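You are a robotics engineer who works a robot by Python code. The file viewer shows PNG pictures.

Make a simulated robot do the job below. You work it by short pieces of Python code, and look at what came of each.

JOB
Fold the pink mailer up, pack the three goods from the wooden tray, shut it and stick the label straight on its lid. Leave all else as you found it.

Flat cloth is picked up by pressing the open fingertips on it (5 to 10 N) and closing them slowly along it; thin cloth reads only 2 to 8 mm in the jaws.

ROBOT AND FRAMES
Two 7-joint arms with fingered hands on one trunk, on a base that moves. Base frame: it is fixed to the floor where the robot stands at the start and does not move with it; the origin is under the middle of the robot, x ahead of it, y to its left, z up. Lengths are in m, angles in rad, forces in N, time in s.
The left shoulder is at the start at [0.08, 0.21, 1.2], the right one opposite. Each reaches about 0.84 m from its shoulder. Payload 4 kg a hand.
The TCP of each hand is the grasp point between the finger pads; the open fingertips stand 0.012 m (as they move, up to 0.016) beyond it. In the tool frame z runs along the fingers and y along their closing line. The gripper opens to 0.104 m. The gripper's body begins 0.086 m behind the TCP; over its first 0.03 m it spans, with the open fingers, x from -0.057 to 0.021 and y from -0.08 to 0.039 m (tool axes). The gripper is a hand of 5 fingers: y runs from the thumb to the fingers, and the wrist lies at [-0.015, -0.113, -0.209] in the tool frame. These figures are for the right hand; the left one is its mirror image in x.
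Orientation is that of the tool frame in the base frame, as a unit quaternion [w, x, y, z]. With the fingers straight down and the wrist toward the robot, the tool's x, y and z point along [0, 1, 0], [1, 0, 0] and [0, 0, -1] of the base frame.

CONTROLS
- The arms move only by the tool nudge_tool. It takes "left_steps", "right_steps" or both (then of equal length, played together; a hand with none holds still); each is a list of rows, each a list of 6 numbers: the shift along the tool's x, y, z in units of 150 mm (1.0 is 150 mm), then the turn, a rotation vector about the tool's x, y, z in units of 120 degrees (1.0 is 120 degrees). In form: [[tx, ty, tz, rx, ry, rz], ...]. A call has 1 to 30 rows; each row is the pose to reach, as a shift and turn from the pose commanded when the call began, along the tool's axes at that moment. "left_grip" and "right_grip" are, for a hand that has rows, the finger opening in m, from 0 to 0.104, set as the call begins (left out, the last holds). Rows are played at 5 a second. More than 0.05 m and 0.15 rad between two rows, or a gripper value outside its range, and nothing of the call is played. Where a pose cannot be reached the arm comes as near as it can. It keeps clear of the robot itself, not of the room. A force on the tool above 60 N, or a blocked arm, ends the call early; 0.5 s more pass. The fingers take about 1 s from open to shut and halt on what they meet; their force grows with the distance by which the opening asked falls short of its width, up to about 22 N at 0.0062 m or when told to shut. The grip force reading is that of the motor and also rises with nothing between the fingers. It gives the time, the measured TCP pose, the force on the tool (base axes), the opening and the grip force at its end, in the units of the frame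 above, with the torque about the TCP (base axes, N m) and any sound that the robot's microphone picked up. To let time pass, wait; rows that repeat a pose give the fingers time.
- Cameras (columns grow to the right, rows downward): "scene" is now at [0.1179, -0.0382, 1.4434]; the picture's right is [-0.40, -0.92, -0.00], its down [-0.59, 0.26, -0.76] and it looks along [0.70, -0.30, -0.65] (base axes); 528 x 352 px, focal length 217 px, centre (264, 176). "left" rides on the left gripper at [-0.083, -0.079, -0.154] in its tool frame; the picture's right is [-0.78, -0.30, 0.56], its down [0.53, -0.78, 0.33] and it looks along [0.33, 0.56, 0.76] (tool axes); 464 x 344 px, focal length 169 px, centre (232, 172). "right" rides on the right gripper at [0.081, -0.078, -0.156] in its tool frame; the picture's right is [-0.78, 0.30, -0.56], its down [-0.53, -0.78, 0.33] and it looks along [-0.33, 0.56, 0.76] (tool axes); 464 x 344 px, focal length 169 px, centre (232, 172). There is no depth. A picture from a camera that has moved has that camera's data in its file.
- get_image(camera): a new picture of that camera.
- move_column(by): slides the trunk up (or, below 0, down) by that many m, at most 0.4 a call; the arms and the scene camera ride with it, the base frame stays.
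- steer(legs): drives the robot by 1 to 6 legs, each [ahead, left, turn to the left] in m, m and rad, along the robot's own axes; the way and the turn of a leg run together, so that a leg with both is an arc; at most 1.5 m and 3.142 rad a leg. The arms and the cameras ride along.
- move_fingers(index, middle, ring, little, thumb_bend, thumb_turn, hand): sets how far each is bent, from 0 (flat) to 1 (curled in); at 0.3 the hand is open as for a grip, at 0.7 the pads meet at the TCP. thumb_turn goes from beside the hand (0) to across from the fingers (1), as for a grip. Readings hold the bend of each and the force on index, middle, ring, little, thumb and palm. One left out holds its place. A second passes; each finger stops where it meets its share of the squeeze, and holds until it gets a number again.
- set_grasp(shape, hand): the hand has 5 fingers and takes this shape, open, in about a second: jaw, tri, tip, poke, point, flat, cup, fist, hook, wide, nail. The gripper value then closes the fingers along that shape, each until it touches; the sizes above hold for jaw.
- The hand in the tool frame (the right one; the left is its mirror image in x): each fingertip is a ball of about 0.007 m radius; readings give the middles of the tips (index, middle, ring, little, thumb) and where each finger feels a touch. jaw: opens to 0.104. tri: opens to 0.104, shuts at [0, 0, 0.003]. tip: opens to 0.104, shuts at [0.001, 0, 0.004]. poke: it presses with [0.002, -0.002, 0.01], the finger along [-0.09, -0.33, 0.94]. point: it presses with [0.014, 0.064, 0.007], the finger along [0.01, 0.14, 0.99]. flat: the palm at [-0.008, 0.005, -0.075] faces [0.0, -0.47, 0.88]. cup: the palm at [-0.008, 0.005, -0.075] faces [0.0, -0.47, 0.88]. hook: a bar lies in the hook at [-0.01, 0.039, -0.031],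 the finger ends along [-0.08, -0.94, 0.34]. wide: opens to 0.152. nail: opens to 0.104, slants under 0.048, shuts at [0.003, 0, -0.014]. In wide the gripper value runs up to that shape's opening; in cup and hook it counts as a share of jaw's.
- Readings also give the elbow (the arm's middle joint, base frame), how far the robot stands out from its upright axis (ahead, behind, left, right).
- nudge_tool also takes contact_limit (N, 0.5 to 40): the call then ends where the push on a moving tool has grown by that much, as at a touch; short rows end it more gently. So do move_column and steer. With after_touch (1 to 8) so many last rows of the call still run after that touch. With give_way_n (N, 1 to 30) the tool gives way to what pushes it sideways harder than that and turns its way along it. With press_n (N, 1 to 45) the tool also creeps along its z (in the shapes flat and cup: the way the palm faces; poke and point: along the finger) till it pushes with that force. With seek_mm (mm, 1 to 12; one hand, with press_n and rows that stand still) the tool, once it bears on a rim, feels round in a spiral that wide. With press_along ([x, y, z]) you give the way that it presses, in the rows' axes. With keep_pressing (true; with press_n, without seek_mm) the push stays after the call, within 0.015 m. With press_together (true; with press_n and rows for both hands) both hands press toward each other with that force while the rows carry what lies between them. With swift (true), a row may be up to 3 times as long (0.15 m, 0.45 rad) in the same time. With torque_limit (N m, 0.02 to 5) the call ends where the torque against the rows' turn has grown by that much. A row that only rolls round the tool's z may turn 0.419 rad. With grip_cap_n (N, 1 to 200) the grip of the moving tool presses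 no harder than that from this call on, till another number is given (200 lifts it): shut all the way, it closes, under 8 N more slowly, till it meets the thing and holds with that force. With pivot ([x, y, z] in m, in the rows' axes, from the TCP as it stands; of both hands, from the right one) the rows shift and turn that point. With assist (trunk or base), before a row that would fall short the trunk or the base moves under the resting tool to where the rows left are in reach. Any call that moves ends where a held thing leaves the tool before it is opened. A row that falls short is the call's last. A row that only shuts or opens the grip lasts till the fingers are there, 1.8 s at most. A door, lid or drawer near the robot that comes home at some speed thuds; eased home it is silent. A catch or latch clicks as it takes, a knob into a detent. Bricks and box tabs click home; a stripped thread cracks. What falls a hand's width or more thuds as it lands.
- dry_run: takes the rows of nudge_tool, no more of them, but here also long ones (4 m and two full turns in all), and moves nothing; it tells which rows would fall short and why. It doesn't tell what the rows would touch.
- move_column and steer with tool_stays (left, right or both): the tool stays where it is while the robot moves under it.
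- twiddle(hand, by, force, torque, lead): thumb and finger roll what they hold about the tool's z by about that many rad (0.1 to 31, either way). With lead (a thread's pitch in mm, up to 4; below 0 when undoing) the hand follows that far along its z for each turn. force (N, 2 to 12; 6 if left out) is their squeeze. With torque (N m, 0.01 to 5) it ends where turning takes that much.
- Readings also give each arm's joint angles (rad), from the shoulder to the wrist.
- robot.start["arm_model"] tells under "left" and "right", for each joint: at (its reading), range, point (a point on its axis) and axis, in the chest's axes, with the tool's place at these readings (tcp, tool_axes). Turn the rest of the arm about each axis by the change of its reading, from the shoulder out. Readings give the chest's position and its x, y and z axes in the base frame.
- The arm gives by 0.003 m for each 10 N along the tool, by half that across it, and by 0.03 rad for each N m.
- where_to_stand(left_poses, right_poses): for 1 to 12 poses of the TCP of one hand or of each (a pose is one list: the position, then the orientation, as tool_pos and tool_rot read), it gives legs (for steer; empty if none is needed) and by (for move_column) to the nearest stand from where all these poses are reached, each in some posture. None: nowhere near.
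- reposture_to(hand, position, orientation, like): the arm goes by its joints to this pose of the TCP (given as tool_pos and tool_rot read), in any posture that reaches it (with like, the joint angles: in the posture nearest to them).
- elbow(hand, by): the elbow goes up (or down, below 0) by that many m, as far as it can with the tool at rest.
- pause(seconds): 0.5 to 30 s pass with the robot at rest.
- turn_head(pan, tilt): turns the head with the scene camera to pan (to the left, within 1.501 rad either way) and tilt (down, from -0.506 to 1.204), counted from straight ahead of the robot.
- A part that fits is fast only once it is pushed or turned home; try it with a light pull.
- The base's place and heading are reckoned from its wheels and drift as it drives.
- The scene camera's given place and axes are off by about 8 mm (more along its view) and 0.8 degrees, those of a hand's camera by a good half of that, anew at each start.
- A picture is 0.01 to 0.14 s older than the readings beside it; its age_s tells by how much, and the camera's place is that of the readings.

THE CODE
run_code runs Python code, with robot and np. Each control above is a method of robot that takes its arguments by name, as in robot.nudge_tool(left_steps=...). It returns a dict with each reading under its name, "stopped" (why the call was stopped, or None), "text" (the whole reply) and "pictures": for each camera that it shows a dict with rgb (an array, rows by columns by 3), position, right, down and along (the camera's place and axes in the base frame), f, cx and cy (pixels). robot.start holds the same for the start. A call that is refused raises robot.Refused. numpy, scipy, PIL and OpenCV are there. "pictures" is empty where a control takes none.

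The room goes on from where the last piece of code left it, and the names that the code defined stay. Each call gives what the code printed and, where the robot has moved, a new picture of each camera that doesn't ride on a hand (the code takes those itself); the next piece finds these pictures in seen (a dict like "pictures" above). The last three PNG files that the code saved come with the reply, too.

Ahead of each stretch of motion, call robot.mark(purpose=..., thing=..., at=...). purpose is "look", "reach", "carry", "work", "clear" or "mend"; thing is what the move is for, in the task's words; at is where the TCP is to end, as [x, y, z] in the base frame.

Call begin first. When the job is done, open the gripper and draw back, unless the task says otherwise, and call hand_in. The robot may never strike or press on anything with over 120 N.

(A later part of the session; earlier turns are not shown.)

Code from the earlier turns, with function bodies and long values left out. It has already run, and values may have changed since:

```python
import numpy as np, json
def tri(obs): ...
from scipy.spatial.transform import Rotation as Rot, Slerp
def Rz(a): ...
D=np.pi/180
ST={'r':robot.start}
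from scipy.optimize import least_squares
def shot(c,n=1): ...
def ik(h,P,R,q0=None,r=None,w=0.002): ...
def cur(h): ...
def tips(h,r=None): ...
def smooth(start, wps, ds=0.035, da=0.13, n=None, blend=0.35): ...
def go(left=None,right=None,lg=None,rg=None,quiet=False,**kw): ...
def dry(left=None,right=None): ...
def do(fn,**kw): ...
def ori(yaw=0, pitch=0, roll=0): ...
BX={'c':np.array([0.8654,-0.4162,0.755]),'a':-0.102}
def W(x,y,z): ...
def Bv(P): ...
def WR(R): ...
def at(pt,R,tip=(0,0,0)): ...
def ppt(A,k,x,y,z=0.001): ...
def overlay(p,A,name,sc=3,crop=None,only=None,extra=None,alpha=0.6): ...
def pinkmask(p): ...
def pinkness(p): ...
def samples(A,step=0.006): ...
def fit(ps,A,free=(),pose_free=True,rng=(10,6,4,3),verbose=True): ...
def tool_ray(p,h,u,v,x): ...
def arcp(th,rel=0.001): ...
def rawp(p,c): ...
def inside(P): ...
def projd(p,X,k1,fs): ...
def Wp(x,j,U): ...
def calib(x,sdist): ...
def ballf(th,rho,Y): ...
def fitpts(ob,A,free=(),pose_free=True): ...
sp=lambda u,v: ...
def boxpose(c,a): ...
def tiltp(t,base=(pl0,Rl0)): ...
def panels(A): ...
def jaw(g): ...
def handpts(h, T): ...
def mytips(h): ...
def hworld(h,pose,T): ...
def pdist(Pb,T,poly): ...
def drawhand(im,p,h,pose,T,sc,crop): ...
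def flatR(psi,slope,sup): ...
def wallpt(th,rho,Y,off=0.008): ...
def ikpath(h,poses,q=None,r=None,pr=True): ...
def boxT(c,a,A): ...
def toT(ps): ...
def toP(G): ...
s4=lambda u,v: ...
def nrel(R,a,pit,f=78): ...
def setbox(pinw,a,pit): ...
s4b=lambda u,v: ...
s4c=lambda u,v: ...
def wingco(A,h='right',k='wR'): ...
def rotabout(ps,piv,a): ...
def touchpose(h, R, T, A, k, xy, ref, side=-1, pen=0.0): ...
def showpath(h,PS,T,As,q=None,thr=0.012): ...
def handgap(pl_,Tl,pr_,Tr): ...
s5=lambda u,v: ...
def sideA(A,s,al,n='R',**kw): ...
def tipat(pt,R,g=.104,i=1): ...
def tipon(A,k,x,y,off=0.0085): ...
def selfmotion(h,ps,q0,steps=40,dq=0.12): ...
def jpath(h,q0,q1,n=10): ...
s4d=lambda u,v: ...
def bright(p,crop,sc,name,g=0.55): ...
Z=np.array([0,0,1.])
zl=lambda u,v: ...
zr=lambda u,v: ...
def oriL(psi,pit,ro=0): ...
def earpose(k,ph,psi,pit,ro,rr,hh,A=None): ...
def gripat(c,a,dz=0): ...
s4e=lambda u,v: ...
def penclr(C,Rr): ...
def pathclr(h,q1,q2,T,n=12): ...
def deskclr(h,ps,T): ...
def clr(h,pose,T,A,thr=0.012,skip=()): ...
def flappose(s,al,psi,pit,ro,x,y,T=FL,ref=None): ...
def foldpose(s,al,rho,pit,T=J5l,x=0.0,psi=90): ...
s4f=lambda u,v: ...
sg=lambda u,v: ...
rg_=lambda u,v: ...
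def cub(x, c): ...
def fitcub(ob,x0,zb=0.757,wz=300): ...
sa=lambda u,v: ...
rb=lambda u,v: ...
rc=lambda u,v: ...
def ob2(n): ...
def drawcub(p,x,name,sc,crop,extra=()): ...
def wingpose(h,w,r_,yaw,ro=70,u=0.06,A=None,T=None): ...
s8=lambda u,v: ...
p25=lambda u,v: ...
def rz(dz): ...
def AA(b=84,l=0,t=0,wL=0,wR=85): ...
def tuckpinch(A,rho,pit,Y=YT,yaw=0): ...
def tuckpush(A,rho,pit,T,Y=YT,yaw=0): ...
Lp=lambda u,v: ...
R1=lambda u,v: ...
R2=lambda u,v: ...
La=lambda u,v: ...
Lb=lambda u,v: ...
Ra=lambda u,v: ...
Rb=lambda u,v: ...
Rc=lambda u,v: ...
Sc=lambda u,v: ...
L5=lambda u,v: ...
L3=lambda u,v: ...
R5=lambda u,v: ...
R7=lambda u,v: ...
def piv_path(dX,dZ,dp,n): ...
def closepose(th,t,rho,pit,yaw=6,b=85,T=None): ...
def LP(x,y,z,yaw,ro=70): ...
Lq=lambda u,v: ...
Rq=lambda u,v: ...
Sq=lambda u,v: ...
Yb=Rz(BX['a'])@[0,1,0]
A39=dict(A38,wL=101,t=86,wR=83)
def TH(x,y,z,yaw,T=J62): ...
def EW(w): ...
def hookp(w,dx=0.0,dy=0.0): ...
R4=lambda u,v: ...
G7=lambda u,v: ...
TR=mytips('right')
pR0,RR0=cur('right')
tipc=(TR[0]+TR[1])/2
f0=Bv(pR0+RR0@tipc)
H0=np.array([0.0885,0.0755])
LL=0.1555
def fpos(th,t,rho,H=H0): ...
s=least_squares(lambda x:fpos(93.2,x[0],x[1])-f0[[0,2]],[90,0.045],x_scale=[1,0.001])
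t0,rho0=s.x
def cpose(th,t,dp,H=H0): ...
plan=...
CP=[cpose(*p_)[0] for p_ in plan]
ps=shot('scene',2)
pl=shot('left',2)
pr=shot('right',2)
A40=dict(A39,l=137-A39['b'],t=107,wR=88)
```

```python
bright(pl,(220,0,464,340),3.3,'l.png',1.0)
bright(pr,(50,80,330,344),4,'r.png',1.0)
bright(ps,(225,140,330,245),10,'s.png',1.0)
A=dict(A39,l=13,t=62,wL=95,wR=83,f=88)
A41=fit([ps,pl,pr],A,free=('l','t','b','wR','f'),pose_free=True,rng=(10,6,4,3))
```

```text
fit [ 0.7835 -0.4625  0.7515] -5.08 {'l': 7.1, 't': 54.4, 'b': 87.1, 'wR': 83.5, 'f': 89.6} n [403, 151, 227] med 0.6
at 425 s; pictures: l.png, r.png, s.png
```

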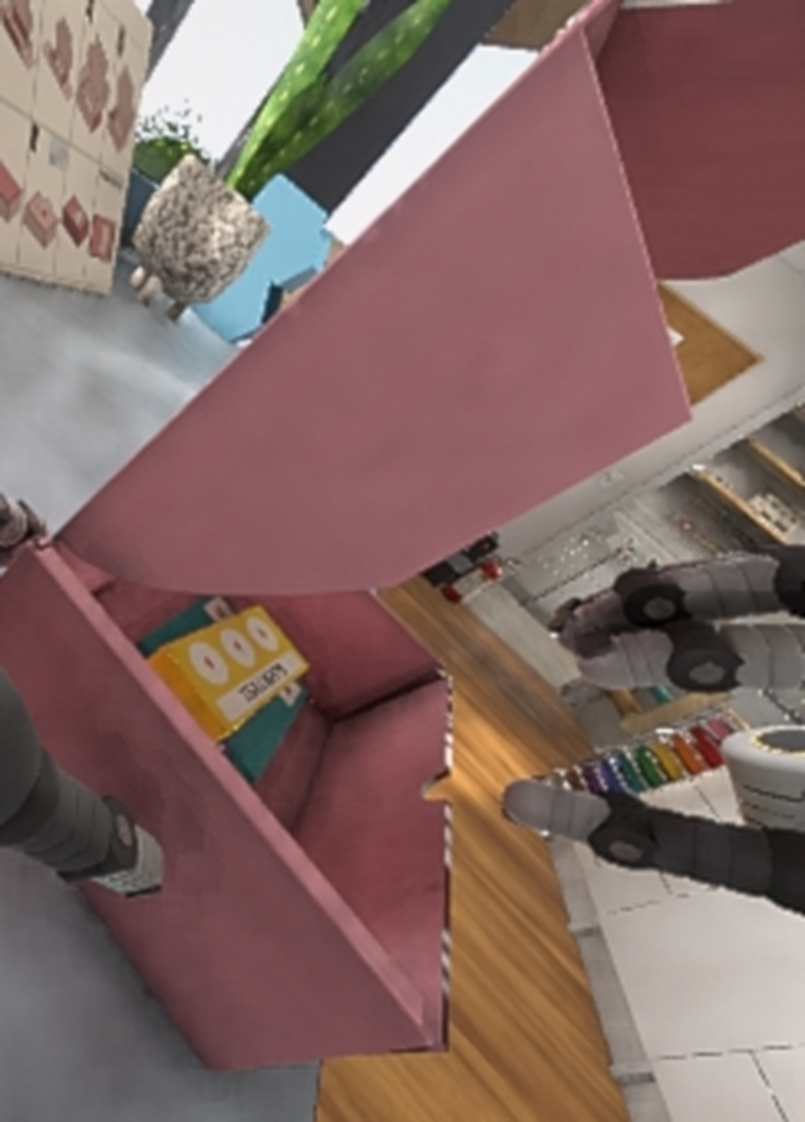

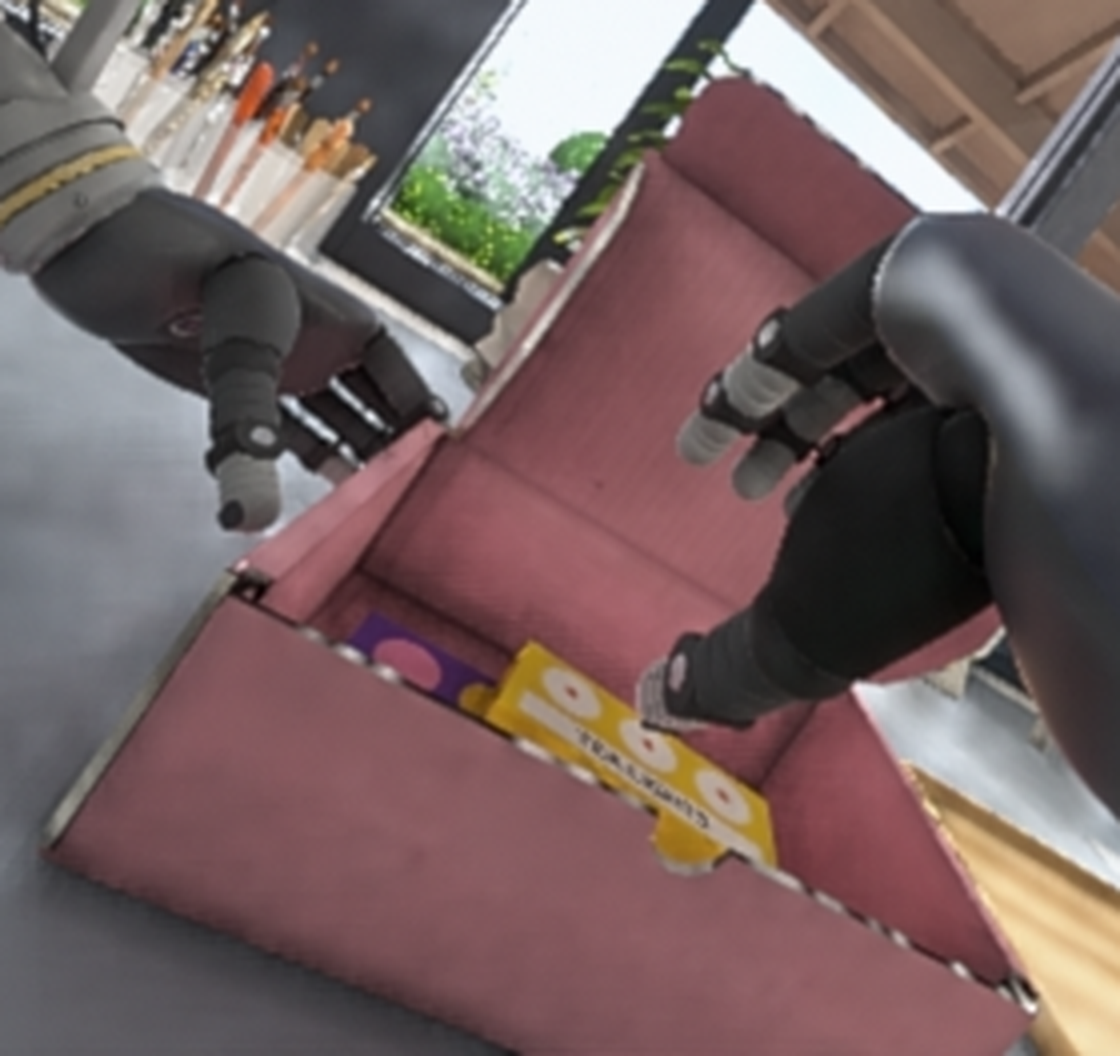

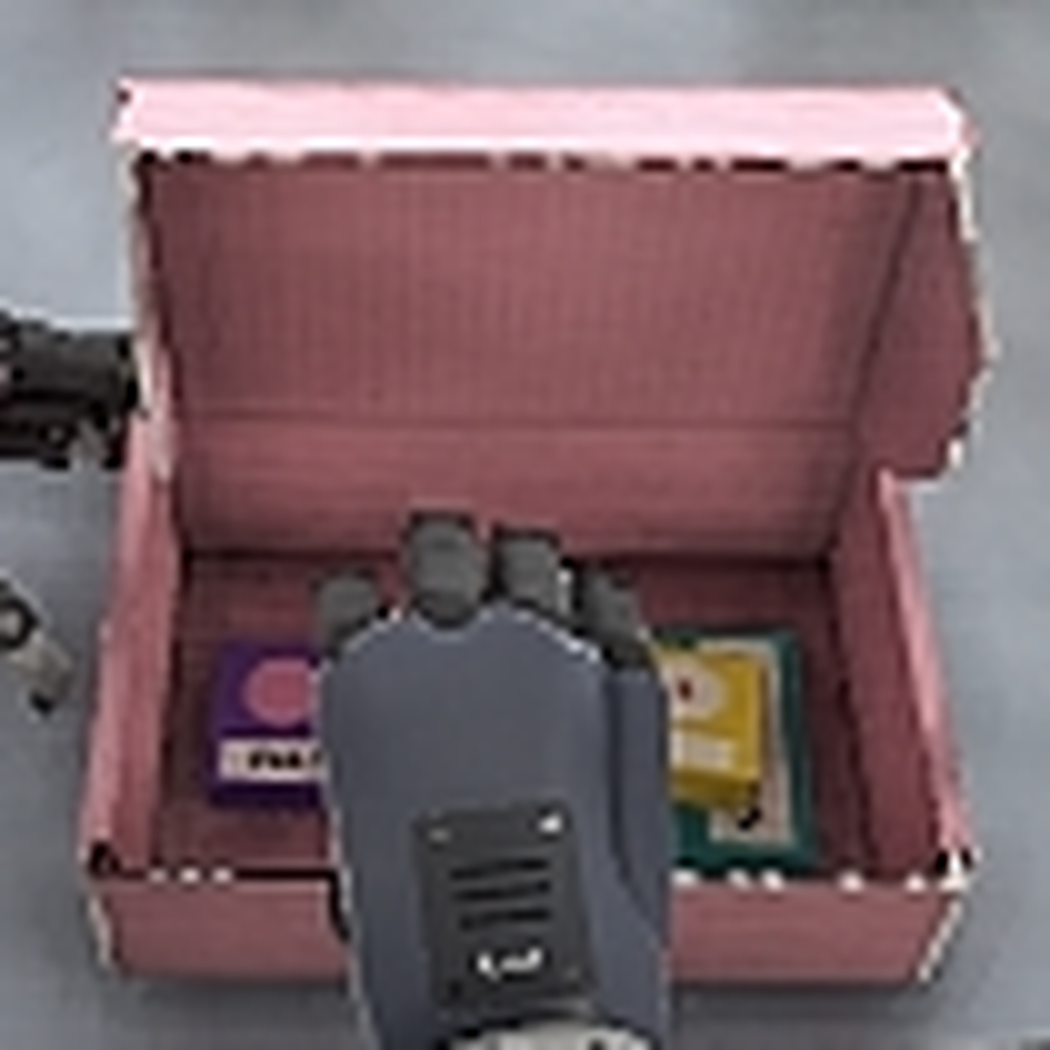

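```python
Rr4=lambda u,v:(50+u/4,80+v/4)
ob=[(pl,'wL',(0.284,0.18),Lq(690,418)),(pl,'wL',(0.223,0.18),Lq(397,586)),(pl,'wL',(0.306,0.1125),Lq(582,32)),(pr,'l',(0.311,0.1125),Rr4(645,153)),(pr,'wL',(0.284,0.18),Rr4(622,212)),
(pr,'l',(0.155,0.1125),Rr4(455,436)),(pr,'base',(0.078,0.116),Rr4(358,567)),(pr,'base',(0.078,-0.116),Rr4(762,785)),(pr,'f',(-0.155,0.122),Rr4(228,594)),(pr,'f',(-0.155,-0.122),Rr4(1035,1015)),(pr,'sL',(-0.081,0.124),Rr4(46,848)),
(pl,'sL',(-0.081,0.124),Lq(214,1068)),(pl,'f',(-0.155,0.122),Lq(448,1050)),(pl,'f',(-0.155,-0.122),Lq(450,676)),(pl,'base',(-0.078,-0.116),Lq(332,720)),
(ps,'l',(0.311,0.1125),Sq(120,82)),(ps,'l',(0.311,-0.1125),Sq(950,90)),(ps,'base',(0.078,0.116),Sq(186,555)),(ps,'base',(0.078,-0.116),Sq(828,560)),(ps,'base',(-0.079,-0.124),Sq(925,980)),(ps,'l',(0.155,-0.1125),Sq(850,424)),(ps,'l',(0.155,0.1125),Sq(178,416)),
(ps,'t',(0.378,0.085),Sq(200,160)),(ps,'t',(0.378,-0.085),Sq(880,168))]
A42=fitpts(ob,dict(A41,wL=92),free=('l','wL','b','f','t'))
Xb=Rz(BX['a'])@[1,0,0];Yb=Rz(BX['a'])@[0,1,0]
x,res=tri([(pl,*Lq(606,8)),(pr,*Rr4(645,153)),(ps,*Sq(120,82))]);print(np.round(Bv(x),4),res,np.round(ppt(A42,'l',0.311,0.1125,0.001),4),np.round(ppt(A42,'l',0.155,0.1125,0.001),4))
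print(np.round(Bv(tips('left')),4))
overlay(ps,A42,'s.png',4,(160,80,460,320));overlay(pl,A42,'l.png',2,only=('l','t','wL','f','sL'));overlay(pr,A42,'r.png',2,only=('l','t','wL','f','sL','b'))
```

```text
fitpts [ 0.7859 -0.4654  0.7515] -5.61 {'l': 13.1, 'wL': 96.8, 'b': 84.5, 'f': 83.7, 't': 54.0} [ 2.4 -1.4 -6.4 -2.9  6.1 -5.2  1.3  0.8 -0.9  2.4  0.4 -0.1 -2.1  1.
 -2.   2.3 -0.2 -0.4  1.1  0.7 -1.8  1.2  0.1 -3.9  2.2 -2.9  2.3 -0.7
  1.1  0.9  0.7  1.2  1.1  1.3 -0.2 -0.   1.2  0.6 -0.1  0.6  1.1 -1.3
  0.1 -1.5  0.2  0.1  2.9  0.2]
[0.0677 0.1142 0.2301] [0.0036 0.0016 0.0025] [0.0657 0.1125 0.2313] [0.0863 0.1125 0.0767]
[[ 0.0941  0.0929  0.0549]
 [ 0.0969  0.0963  0.0389]
 [ 0.102   0.1043  0.0251]
 [ 0.1095  0.1263  0.0162]
 [-0.0099  0.1465  0.0502]]
at 425 s; pictures: s.png, l.png, r.png
```

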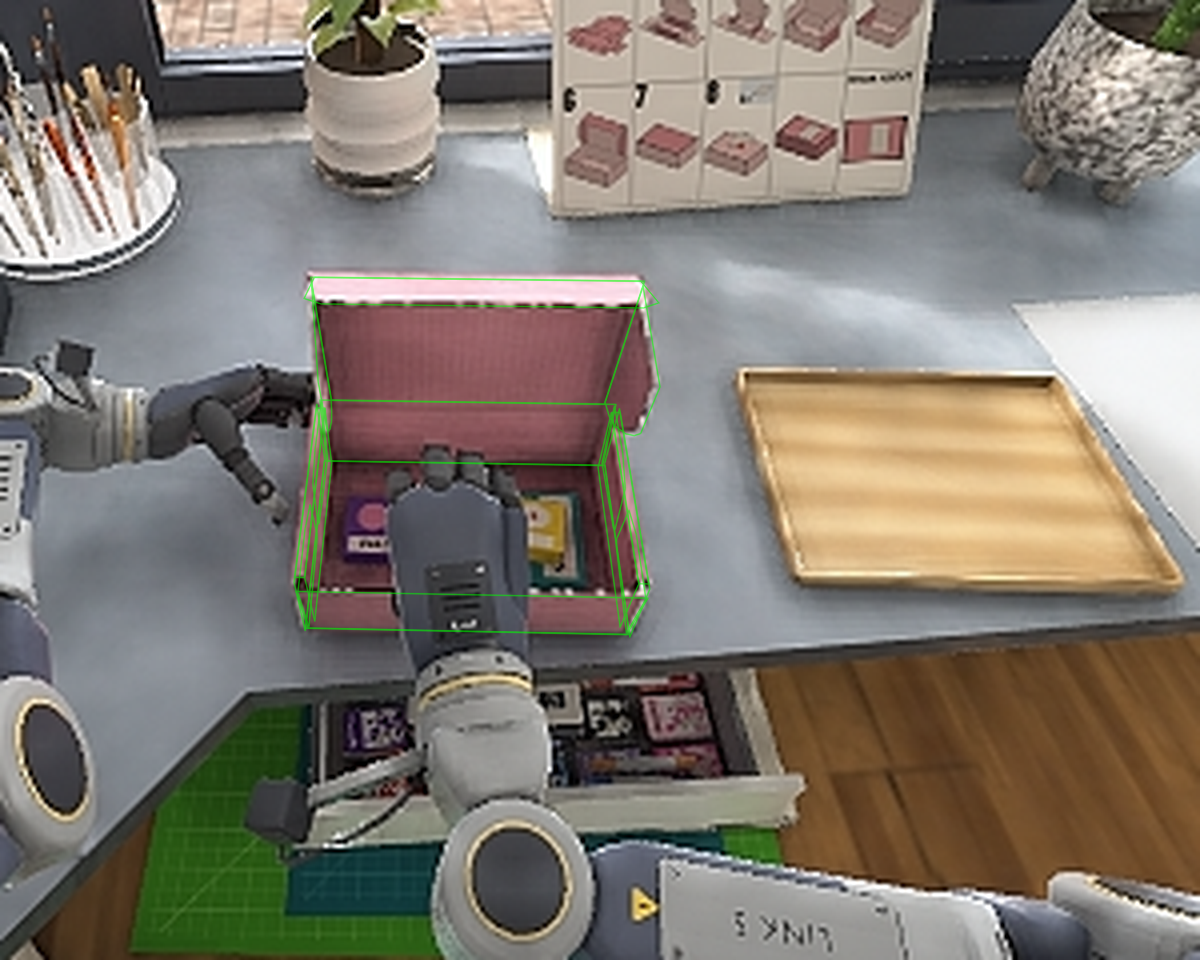

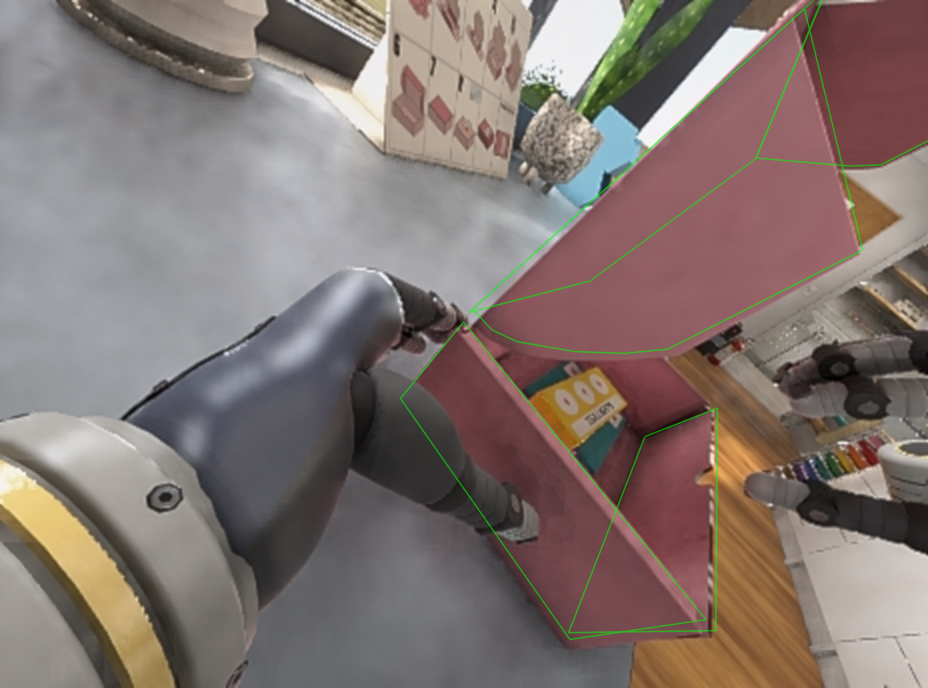

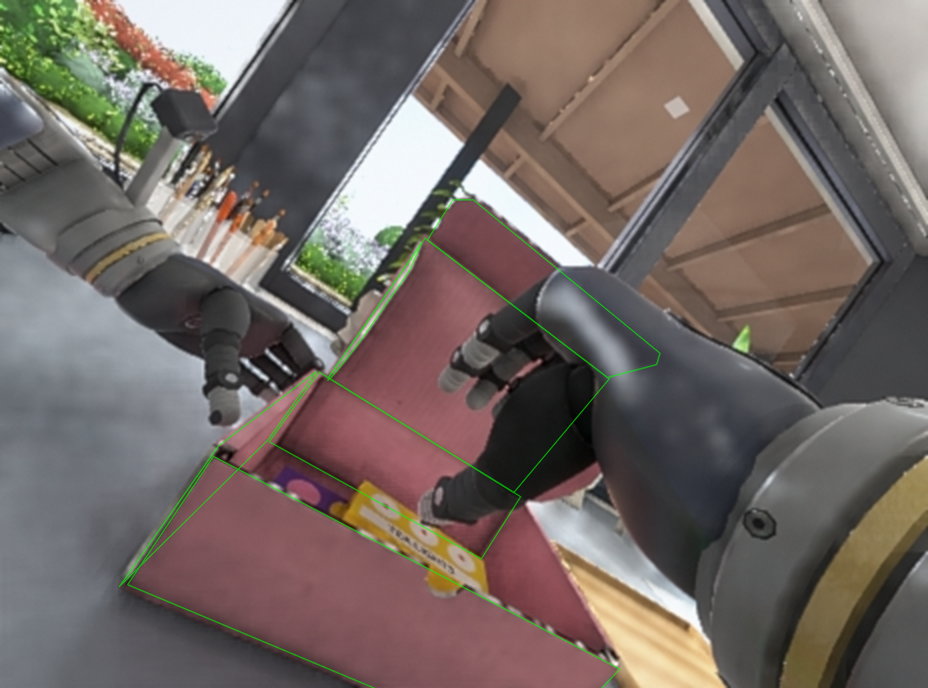

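```python
G=0.050;JG=jaw(G);YH=0.025
H1=np.array([0.0855,0.0755]);C1=np.array([0.0665,0.2305]);th1=np.degrees(np.arctan2(*(C1-H1)[::-1]));print(th1,np.linalg.norm(C1-H1))
u2=lambda a:np.array([np.cos(a*D),np.sin(a*D)])
def thumb_at(C,ph,rho): return C+rho*u2(ph)+0.011*u2(ph-90)
def hp_(tp,pit): return at((tp[0],YH,tp[1]),ori(0,pit,0),JG[4])
PIT=-8
ent=[hp_(thumb_at(C1,ph,0.050-0.007*(ph-151)/50),PIT) for ph in (151,163,176,189,201)]
pre=hp_(thumb_at(C1,151,0.050)+[-0.004,0.018],PIT)
c0=cur('right')
way=[(c0[0]-Xb*0.015+Z*0.06,WR(ori(3,38,0))),at((-0.035,YH+0.005,0.29),ori(1,15,0)),pre]
P1=smooth(c0,way,ds=0.035,da=0.13,blend=0.25)
q=np.array(ST['r']['right_joint angles'])
for i,w in enumerate(P1+ent):
    q,e,J=ik('right',w[0],w[1],q);A=dict(A42)
    if i>=len(P1): A['t']=(151,163,176,189,201)[i-len(P1)]-97.6
    print(i,np.round(Bv(w[0]),3),clr('right',w,JG,A,0.015),np.round(q,2),round(e,4))
dry(None,P1+ent)
```

```text
96.98848972998348 0.15616017418023076
0 [-0.067  0.041  0.173] {} [ 0.68  0.49 -1.9   2.05 -0.91 -1.36  1.26] 0.0
1 [-0.072  0.04   0.199] {} [ 0.42  0.53 -1.6   2.12 -0.71 -1.55  1.1 ] 0.0
2 [-0.067  0.038  0.225] {} [ 0.22  0.67 -1.33  2.14 -0.46 -1.73  1.01] 0.0
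3 [-0.055  0.035  0.249] {} [ 0.11  0.82 -1.09  2.1  -0.21 -1.86  0.94] 0.0
4 [-0.043  0.032  0.274] {} [ 0.04  0.95 -0.9   2.02 -0.   -1.97  0.88] 0.0
5 [-0.024  0.03   0.287] {} [ 0.09  1.14 -0.9   1.88  0.28 -1.99  0.96] 0.0001
6 [0.002 0.028 0.286] {} [ 0.07  1.19 -0.82  1.71  0.38 -1.96  0.89] 0.0
7 [0.03  0.026 0.283] {'t': ('t8', 13)} [ 0.05  1.24 -0.77  1.51  0.46 -1.93  0.82] 0.0
8 [0.057 0.025 0.28 ] {} [ 0.01  1.31 -0.72  1.28  0.53 -1.89  0.74] 0.0
9 [0.061 0.025 0.262] {'t': ('t8', 3)} [ 0.02  1.28 -0.74  1.28  0.51 -1.86  0.74] 0.0
10 [0.057 0.025 0.253] {'t': ('t8', 3)} [ 0.03  1.25 -0.75  1.31  0.5  -1.85  0.75] 0.0
11 [0.054 0.025 0.243] {'l': ('m8', 12), 't': ('t8', 2)} [ 0.04  1.22 -0.76  1.33  0.49 -1.84  0.76] 0.0
12 [0.054 0.025 0.232] {'l': ('m8', 10), 't': ('t8', 2)} [ 0.04  1.19 -0.77  1.33  0.48 -1.83  0.76] 0.0
13 [0.055 0.025 0.223] {'l': ('m8', 11), 't': ('t8', 2)} [ 0.04  1.18 -0.78  1.33  0.48 -1.81  0.76] 0.0
DRY every row is in reach
right fingertips at the last pose, as now bent (base frame): [[0.851, -0.439, 0.967], [0.849, -0.459, 0.966], [0.847, -0.475, 0.971], [0.848, -0.488, 0.985], [0.789, -0.447, 0.978]]
at 427 s; pictures: scene
```

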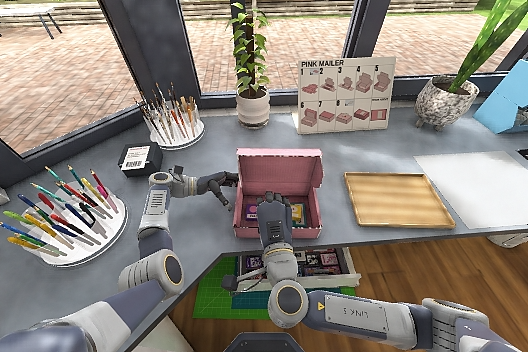

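```python
G=0.045;JG=jaw(G);PIT=-10
ent=[hp_(thumb_at(C1,ph,0.051-0.007*(ph-151)/50),PIT) for ph in (151,163,176,189,201)]
pre=hp_(thumb_at(C1,151,0.051)+[-0.003,0.014],PIT)
way=[(c0[0]-Xb*0.010+Z*0.07,WR(ori(3,42,0))),at((-0.025,YH+0.005,0.295),ori(1,22,0)),pre]
P1=smooth(c0,way,ds=0.035,da=0.13,blend=0.2)
for i,w in enumerate(P1): print(i,np.round(Bv(w[0]),3),clr('right',w,JG,A42,0.02))
robot.mark(purpose='reach',thing='front edge of the mailer lid',at=[float(v) for v in pre[0]])
r=go(right=P1,rg=G)
ps=shot('scene',2);pl=shot('left',2);pr=shot('right',2)
overlay(ps,A42,'s.png',4,(160,80,460,320));overlay(pr,A42,'r.png',2,only=('l','t','wL','f','sL','b','wR'))
print(np.round(Bv(tips('right')),4));print(wingco(A42,'right','t'))
```

```text
0 [-0.065  0.041  0.177] {}
1 [-0.068  0.041  0.208] {}
2 [-0.06   0.038  0.235] {}
3 [-0.045  0.035  0.262] {'t': ('m8', 18)}
4 [-0.029  0.031  0.286] {}
5 [-0.013  0.029  0.292] {}
6 [0.004 0.028 0.288] {}
7 [0.021 0.027 0.284] {'t': ('t8', 15)}
8 [0.038 0.026 0.28 ] {'t': ('t8', 8)}
9 [0.055 0.025 0.276] {'t': ('t8', 14)}
t 430.4 stopped: None
  left pos [0.842, -0.3481, 0.8017] F [0.5, 0.2, 0.0] T [0.01, -0.02, -0.03] gap 0.0979 ff [0.0, 0.0, 0.0, 0.0, 0.0, 0.0] q [0.073, 0.74, 0.389, 0.609, 1.018, -1.583, -0.483]
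  right pos [0.8425, -0.4475, 1.0249] F [0.4, 0.7, 0.5] T [-0.01, 0.01, 0.02] gap 0.0436 ff [0.0, 0.0, 0.0, 0.0, 0.1, 0.1] q [-0.096, 1.229, -0.508, 1.279, 0.319, -1.967, 0.611]
  > right joints allow a turn about the tool's z of: [1.222, -1.92]
[[ 0.0825  0.0292  0.2645]
 [ 0.0828  0.0125  0.2651]
 [ 0.0845 -0.0043  0.2684]
 [ 0.0879 -0.0196  0.28  ]
 [ 0.0241  0.0235  0.2753]]
[[ 0.312   0.0292 -0.0362]
 [ 0.312   0.0125 -0.0369]
 [ 0.3121 -0.0043 -0.0406]
 [ 0.3146 -0.0196 -0.0525]
 [ 0.3685  0.0235 -0.0179]]
at 432 s; pictures: scene, s.png, r.png
```

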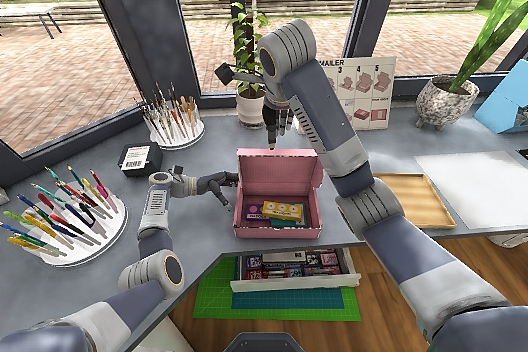

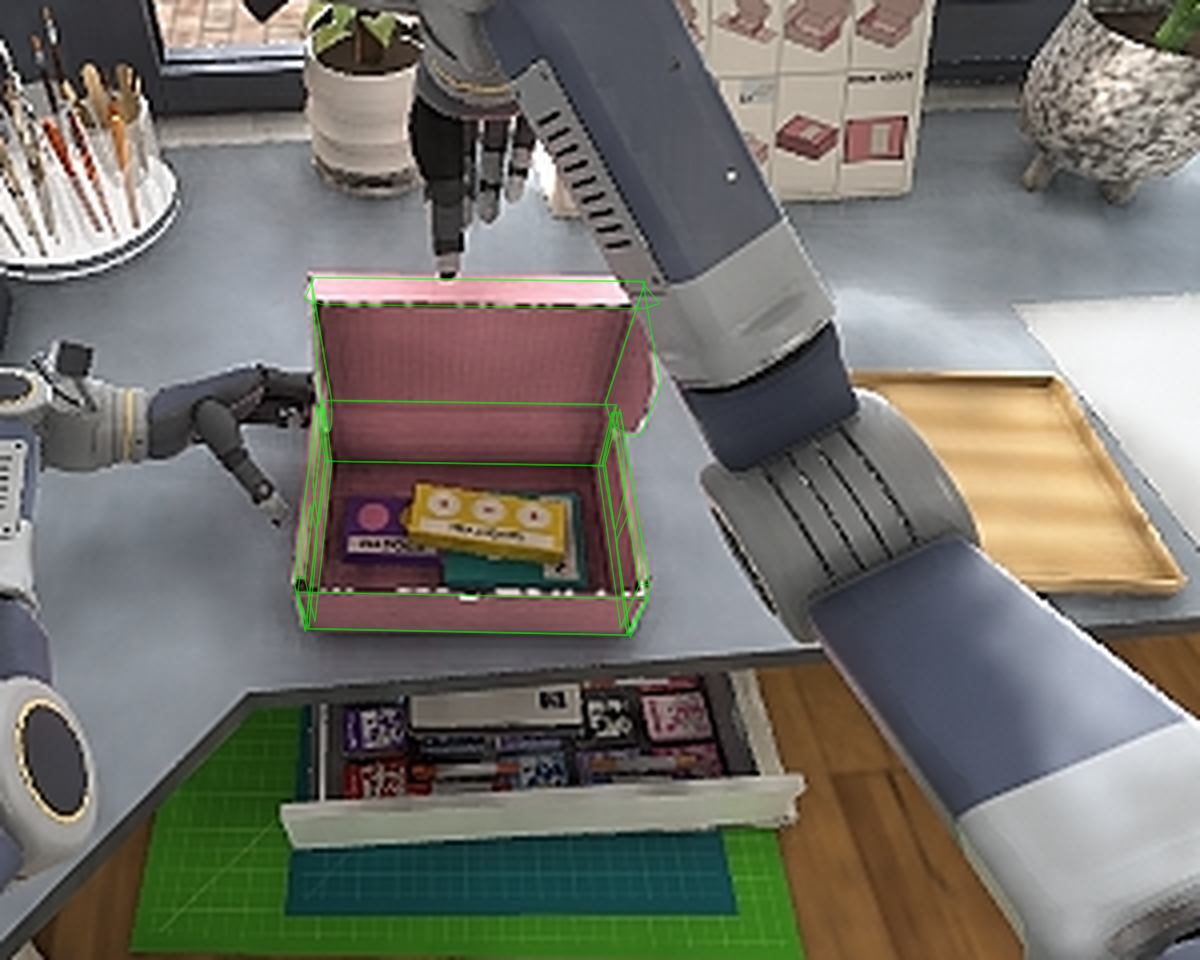

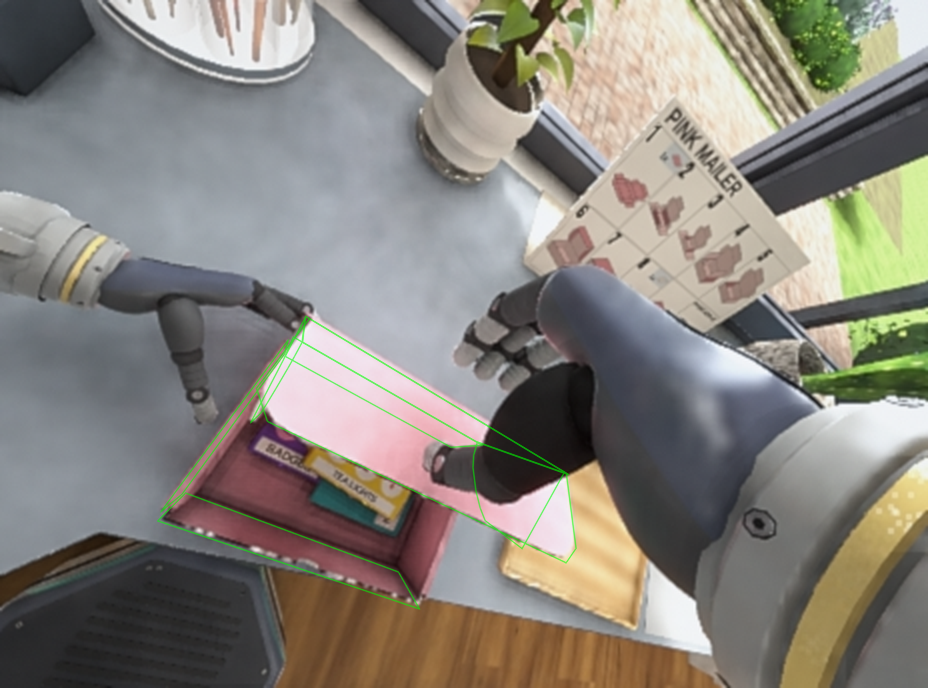

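```python
robot.mark(purpose='work',thing='tuck flap of the mailer lid',at=[float(v) for v in ent[-1][0]])
r=go(right=ent+[ent[-1]])
ps=shot('scene',2);pl=shot('left',2);pr=shot('right',2)
A43=fit([ps,pl,pr],dict(A42,t=103),free=('l','t'),pose_free=False,rng=(12,8,5,3))
overlay(ps,A43,'s.png',4,(160,80,460,320));overlay(pr,A43,'r.png',2,only=('l','t','wL','f','sL','b','wR'));overlay(pl,A43,'l.png',2,only=('l','t','wL','f','sL'))
print(np.round(Bv(tips('right')),4));print(wingco(A43,'right','t'));print(wingco(A43,'right','l'))
```

```text
t 433.9 stopped: None
  left pos [0.8417, -0.348, 0.8019] F [0.9, 0.6, -0.5] T [-0.02, 0.0, 0.0] gap 0.0979 ff [0.1, 0.1, 0.1, 0.0, 0.0, 0.0] q [0.075, 0.742, 0.389, 0.6, 1.018, -1.581, -0.49]
  right pos [0.837, -0.4436, 0.9758] F [-1.0, 0.1, 3.6] T [-0.01, 0.13, -0.02] gap 0.0459 ff [0.0, 0.1, 0.0, 0.0, 4.1, 0.0] q [-0.073, 1.107, -0.557, 1.328, 0.3, -1.89, 0.639]
  > right_touch: [-, -, -, -, [-0.0019, -0.0332, 0.0112]]
  > right joints allow a turn about the tool's z of: [0.349, -2.094]
fit [ 0.7859 -0.4654  0.7515] -5.61 {'l': 17.4, 't': 96.4} n [384, 91, 134] med 0.85
[[ 0.0766  0.0326  0.2153]
 [ 0.0769  0.0159  0.2159]
 [ 0.0786 -0.0009  0.2191]
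 [ 0.0821 -0.0163  0.2307]
 [ 0.0152  0.0268  0.2276]]
[[ 0.294   0.0326  0.0214]
 [ 0.2936  0.0159  0.0209]
 [ 0.2909 -0.0009  0.0184]
 [ 0.284  -0.0163  0.0084]
 [ 0.3485  0.0268 -0.0096]]
[[ 0.2926  0.0326 -0.0181]
 [ 0.2931  0.0159 -0.0185]
 [ 0.296  -0.0009 -0.0209]
 [ 0.3066 -0.0163 -0.0267]
 [ 0.3173  0.0268  0.0394]]
at 436 s; pictures: scene, s.png, r.png, l.png
```

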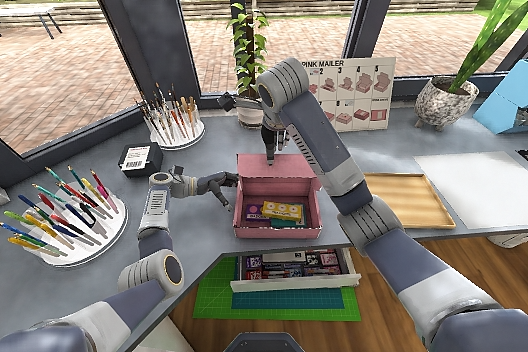

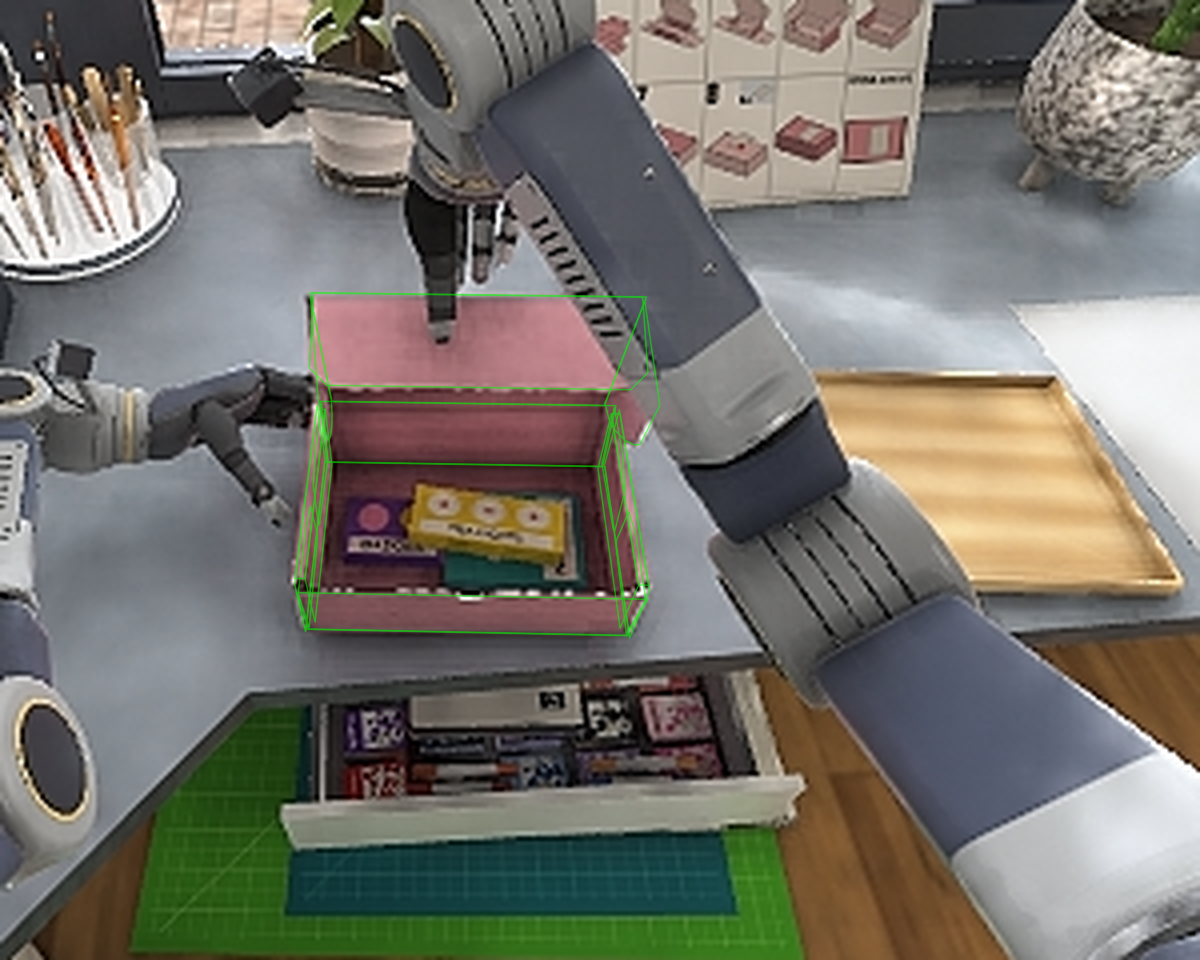

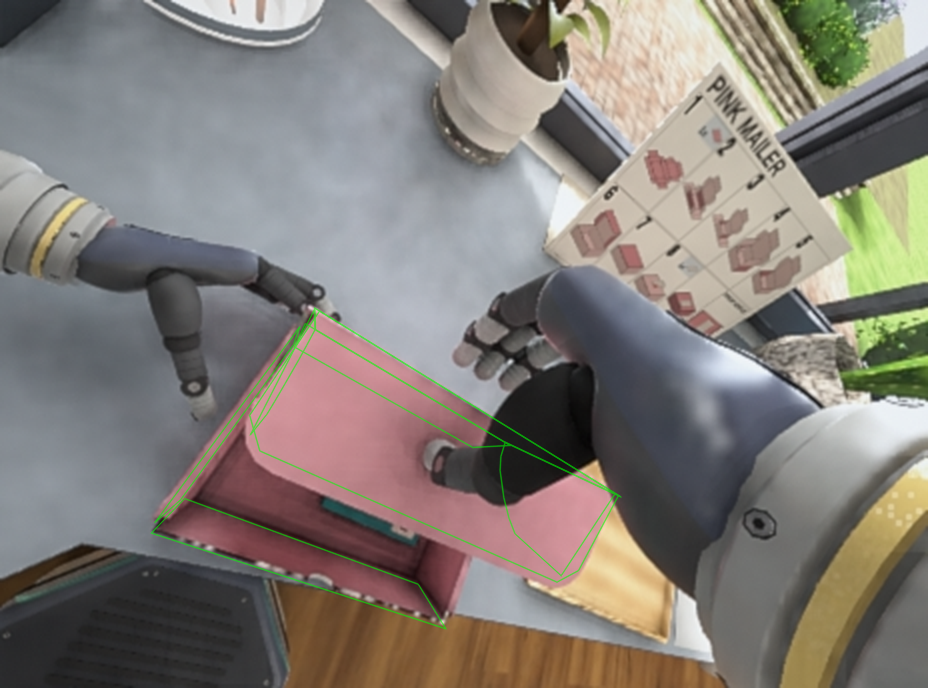

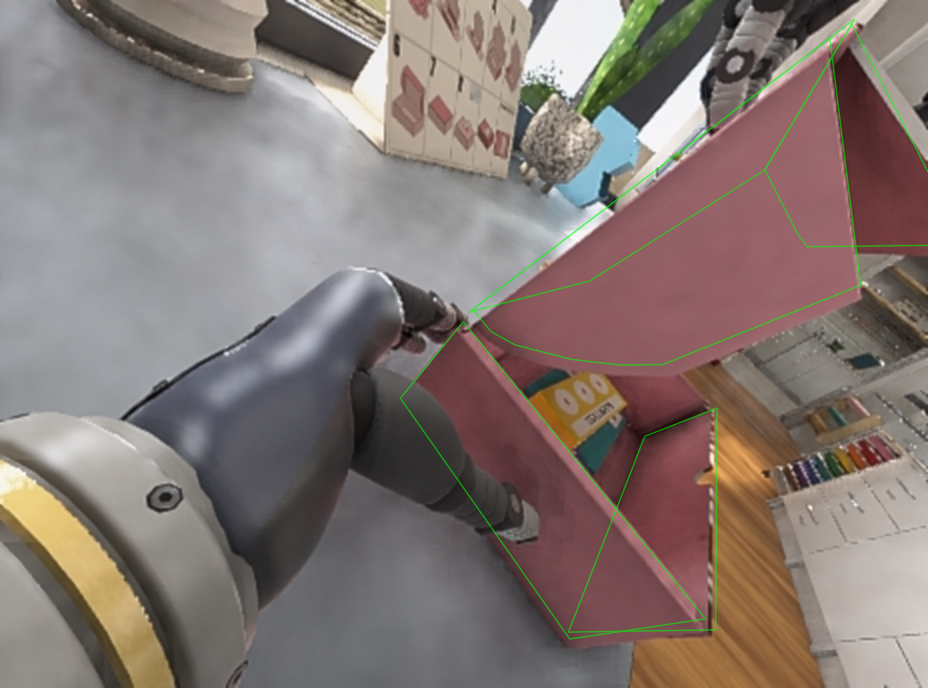

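```python
def hinge_turn(pose,deg,dr=0.0,H=None):
    H=H1 if H is None else H;Hw=W(H[0],YH,H[1]);Rm=Rot.from_rotvec(-Yb*deg*D).as_matrix();v=Rm@(pose[0]-Hw);vv=v-(v@Yb)*Yb
    return Hw+v+dr*vv/np.linalg.norm(vv),Rm@pose[1]
c0=cur('right')
path=[hinge_turn(c0,d,-0.002*d/28) for d in np.linspace(0,28,7)[1:]]
robot.mark(purpose='work',thing='mailer lid',at=[float(v) for v in path[-1][0]])
r=go(right=path+[path[-1]])
ps=shot('scene',2);pl=shot('left',2);pr=shot('right',2)
A44=fit([ps,pl,pr],dict(A43,l=43,t=99,wR=88),free=('l','t','b'),pose_free=True,rng=(12,8,5,3))
overlay(ps,A44,'s.png',4,(160,80,460,320));overlay(pr,A44,'r.png',2,only=('l','t','wL','f','sL','b','wR'));overlay(pl,A44,'l.png',2,only=('l','t','wL','f','sL'))
print(np.round(Bv(tips('right')),4));print(wingco(A44,'right','t'));print(wingco(A44,'right','l'))
```

```text
t 437.6 stopped: None
  left pos [0.8417, -0.3481, 0.8019] F [0.2, -0.2, 0.4] T [0.0, 0.01, 0.06] gap 0.0979 ff [0.0, 0.0, 0.0, 0.0, 0.0, 0.1] q [0.075, 0.744, 0.389, 0.602, 1.016, -1.581, -0.487]
  right pos [0.7737, -0.4381, 0.9399] F [-2.0, -0.2, 5.2] T [0.02, 0.18, -0.02] gap 0.0449 ff [0.0, 0.0, 0.1, 0.1, 5.0, 0.1] q [0.087, 0.658, -0.913, 1.923, -0.202, -1.689, 0.812]
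  > right_touch: [-, -, -, -, [0.0006, -0.0278, 0.0085]]
  > right joints allow a turn about the tool's z of: [2.967, -4.189]
fit [ 0.7919 -0.4614  0.7515] -5.47 {'l': 41.4, 't': 100.9, 'b': 88.2} n [344, 261, 191] med 0.35
[[ 0.0086  0.0273  0.1935]
 [ 0.0084  0.0106  0.1943]
 [ 0.0084 -0.0062  0.1981]
 [ 0.0059 -0.0214  0.2101]
 [-0.0485  0.0212  0.1757]]
[[ 0.2969  0.0273  0.0238]
 [ 0.2964  0.0106  0.0233]
 [ 0.2934 -0.0062  0.0208]
 [ 0.2858 -0.0214  0.0112]
 [ 0.3469  0.0212 -0.0089]]
[[ 0.2912  0.0273 -0.0172]
 [ 0.2919  0.0106 -0.0176]
 [ 0.2949 -0.0062 -0.02  ]
 [ 0.3057 -0.0214 -0.0257]
 [ 0.3139  0.0212  0.0381]]
at 439 s; pictures: scene, s.png, r.png, l.png
```

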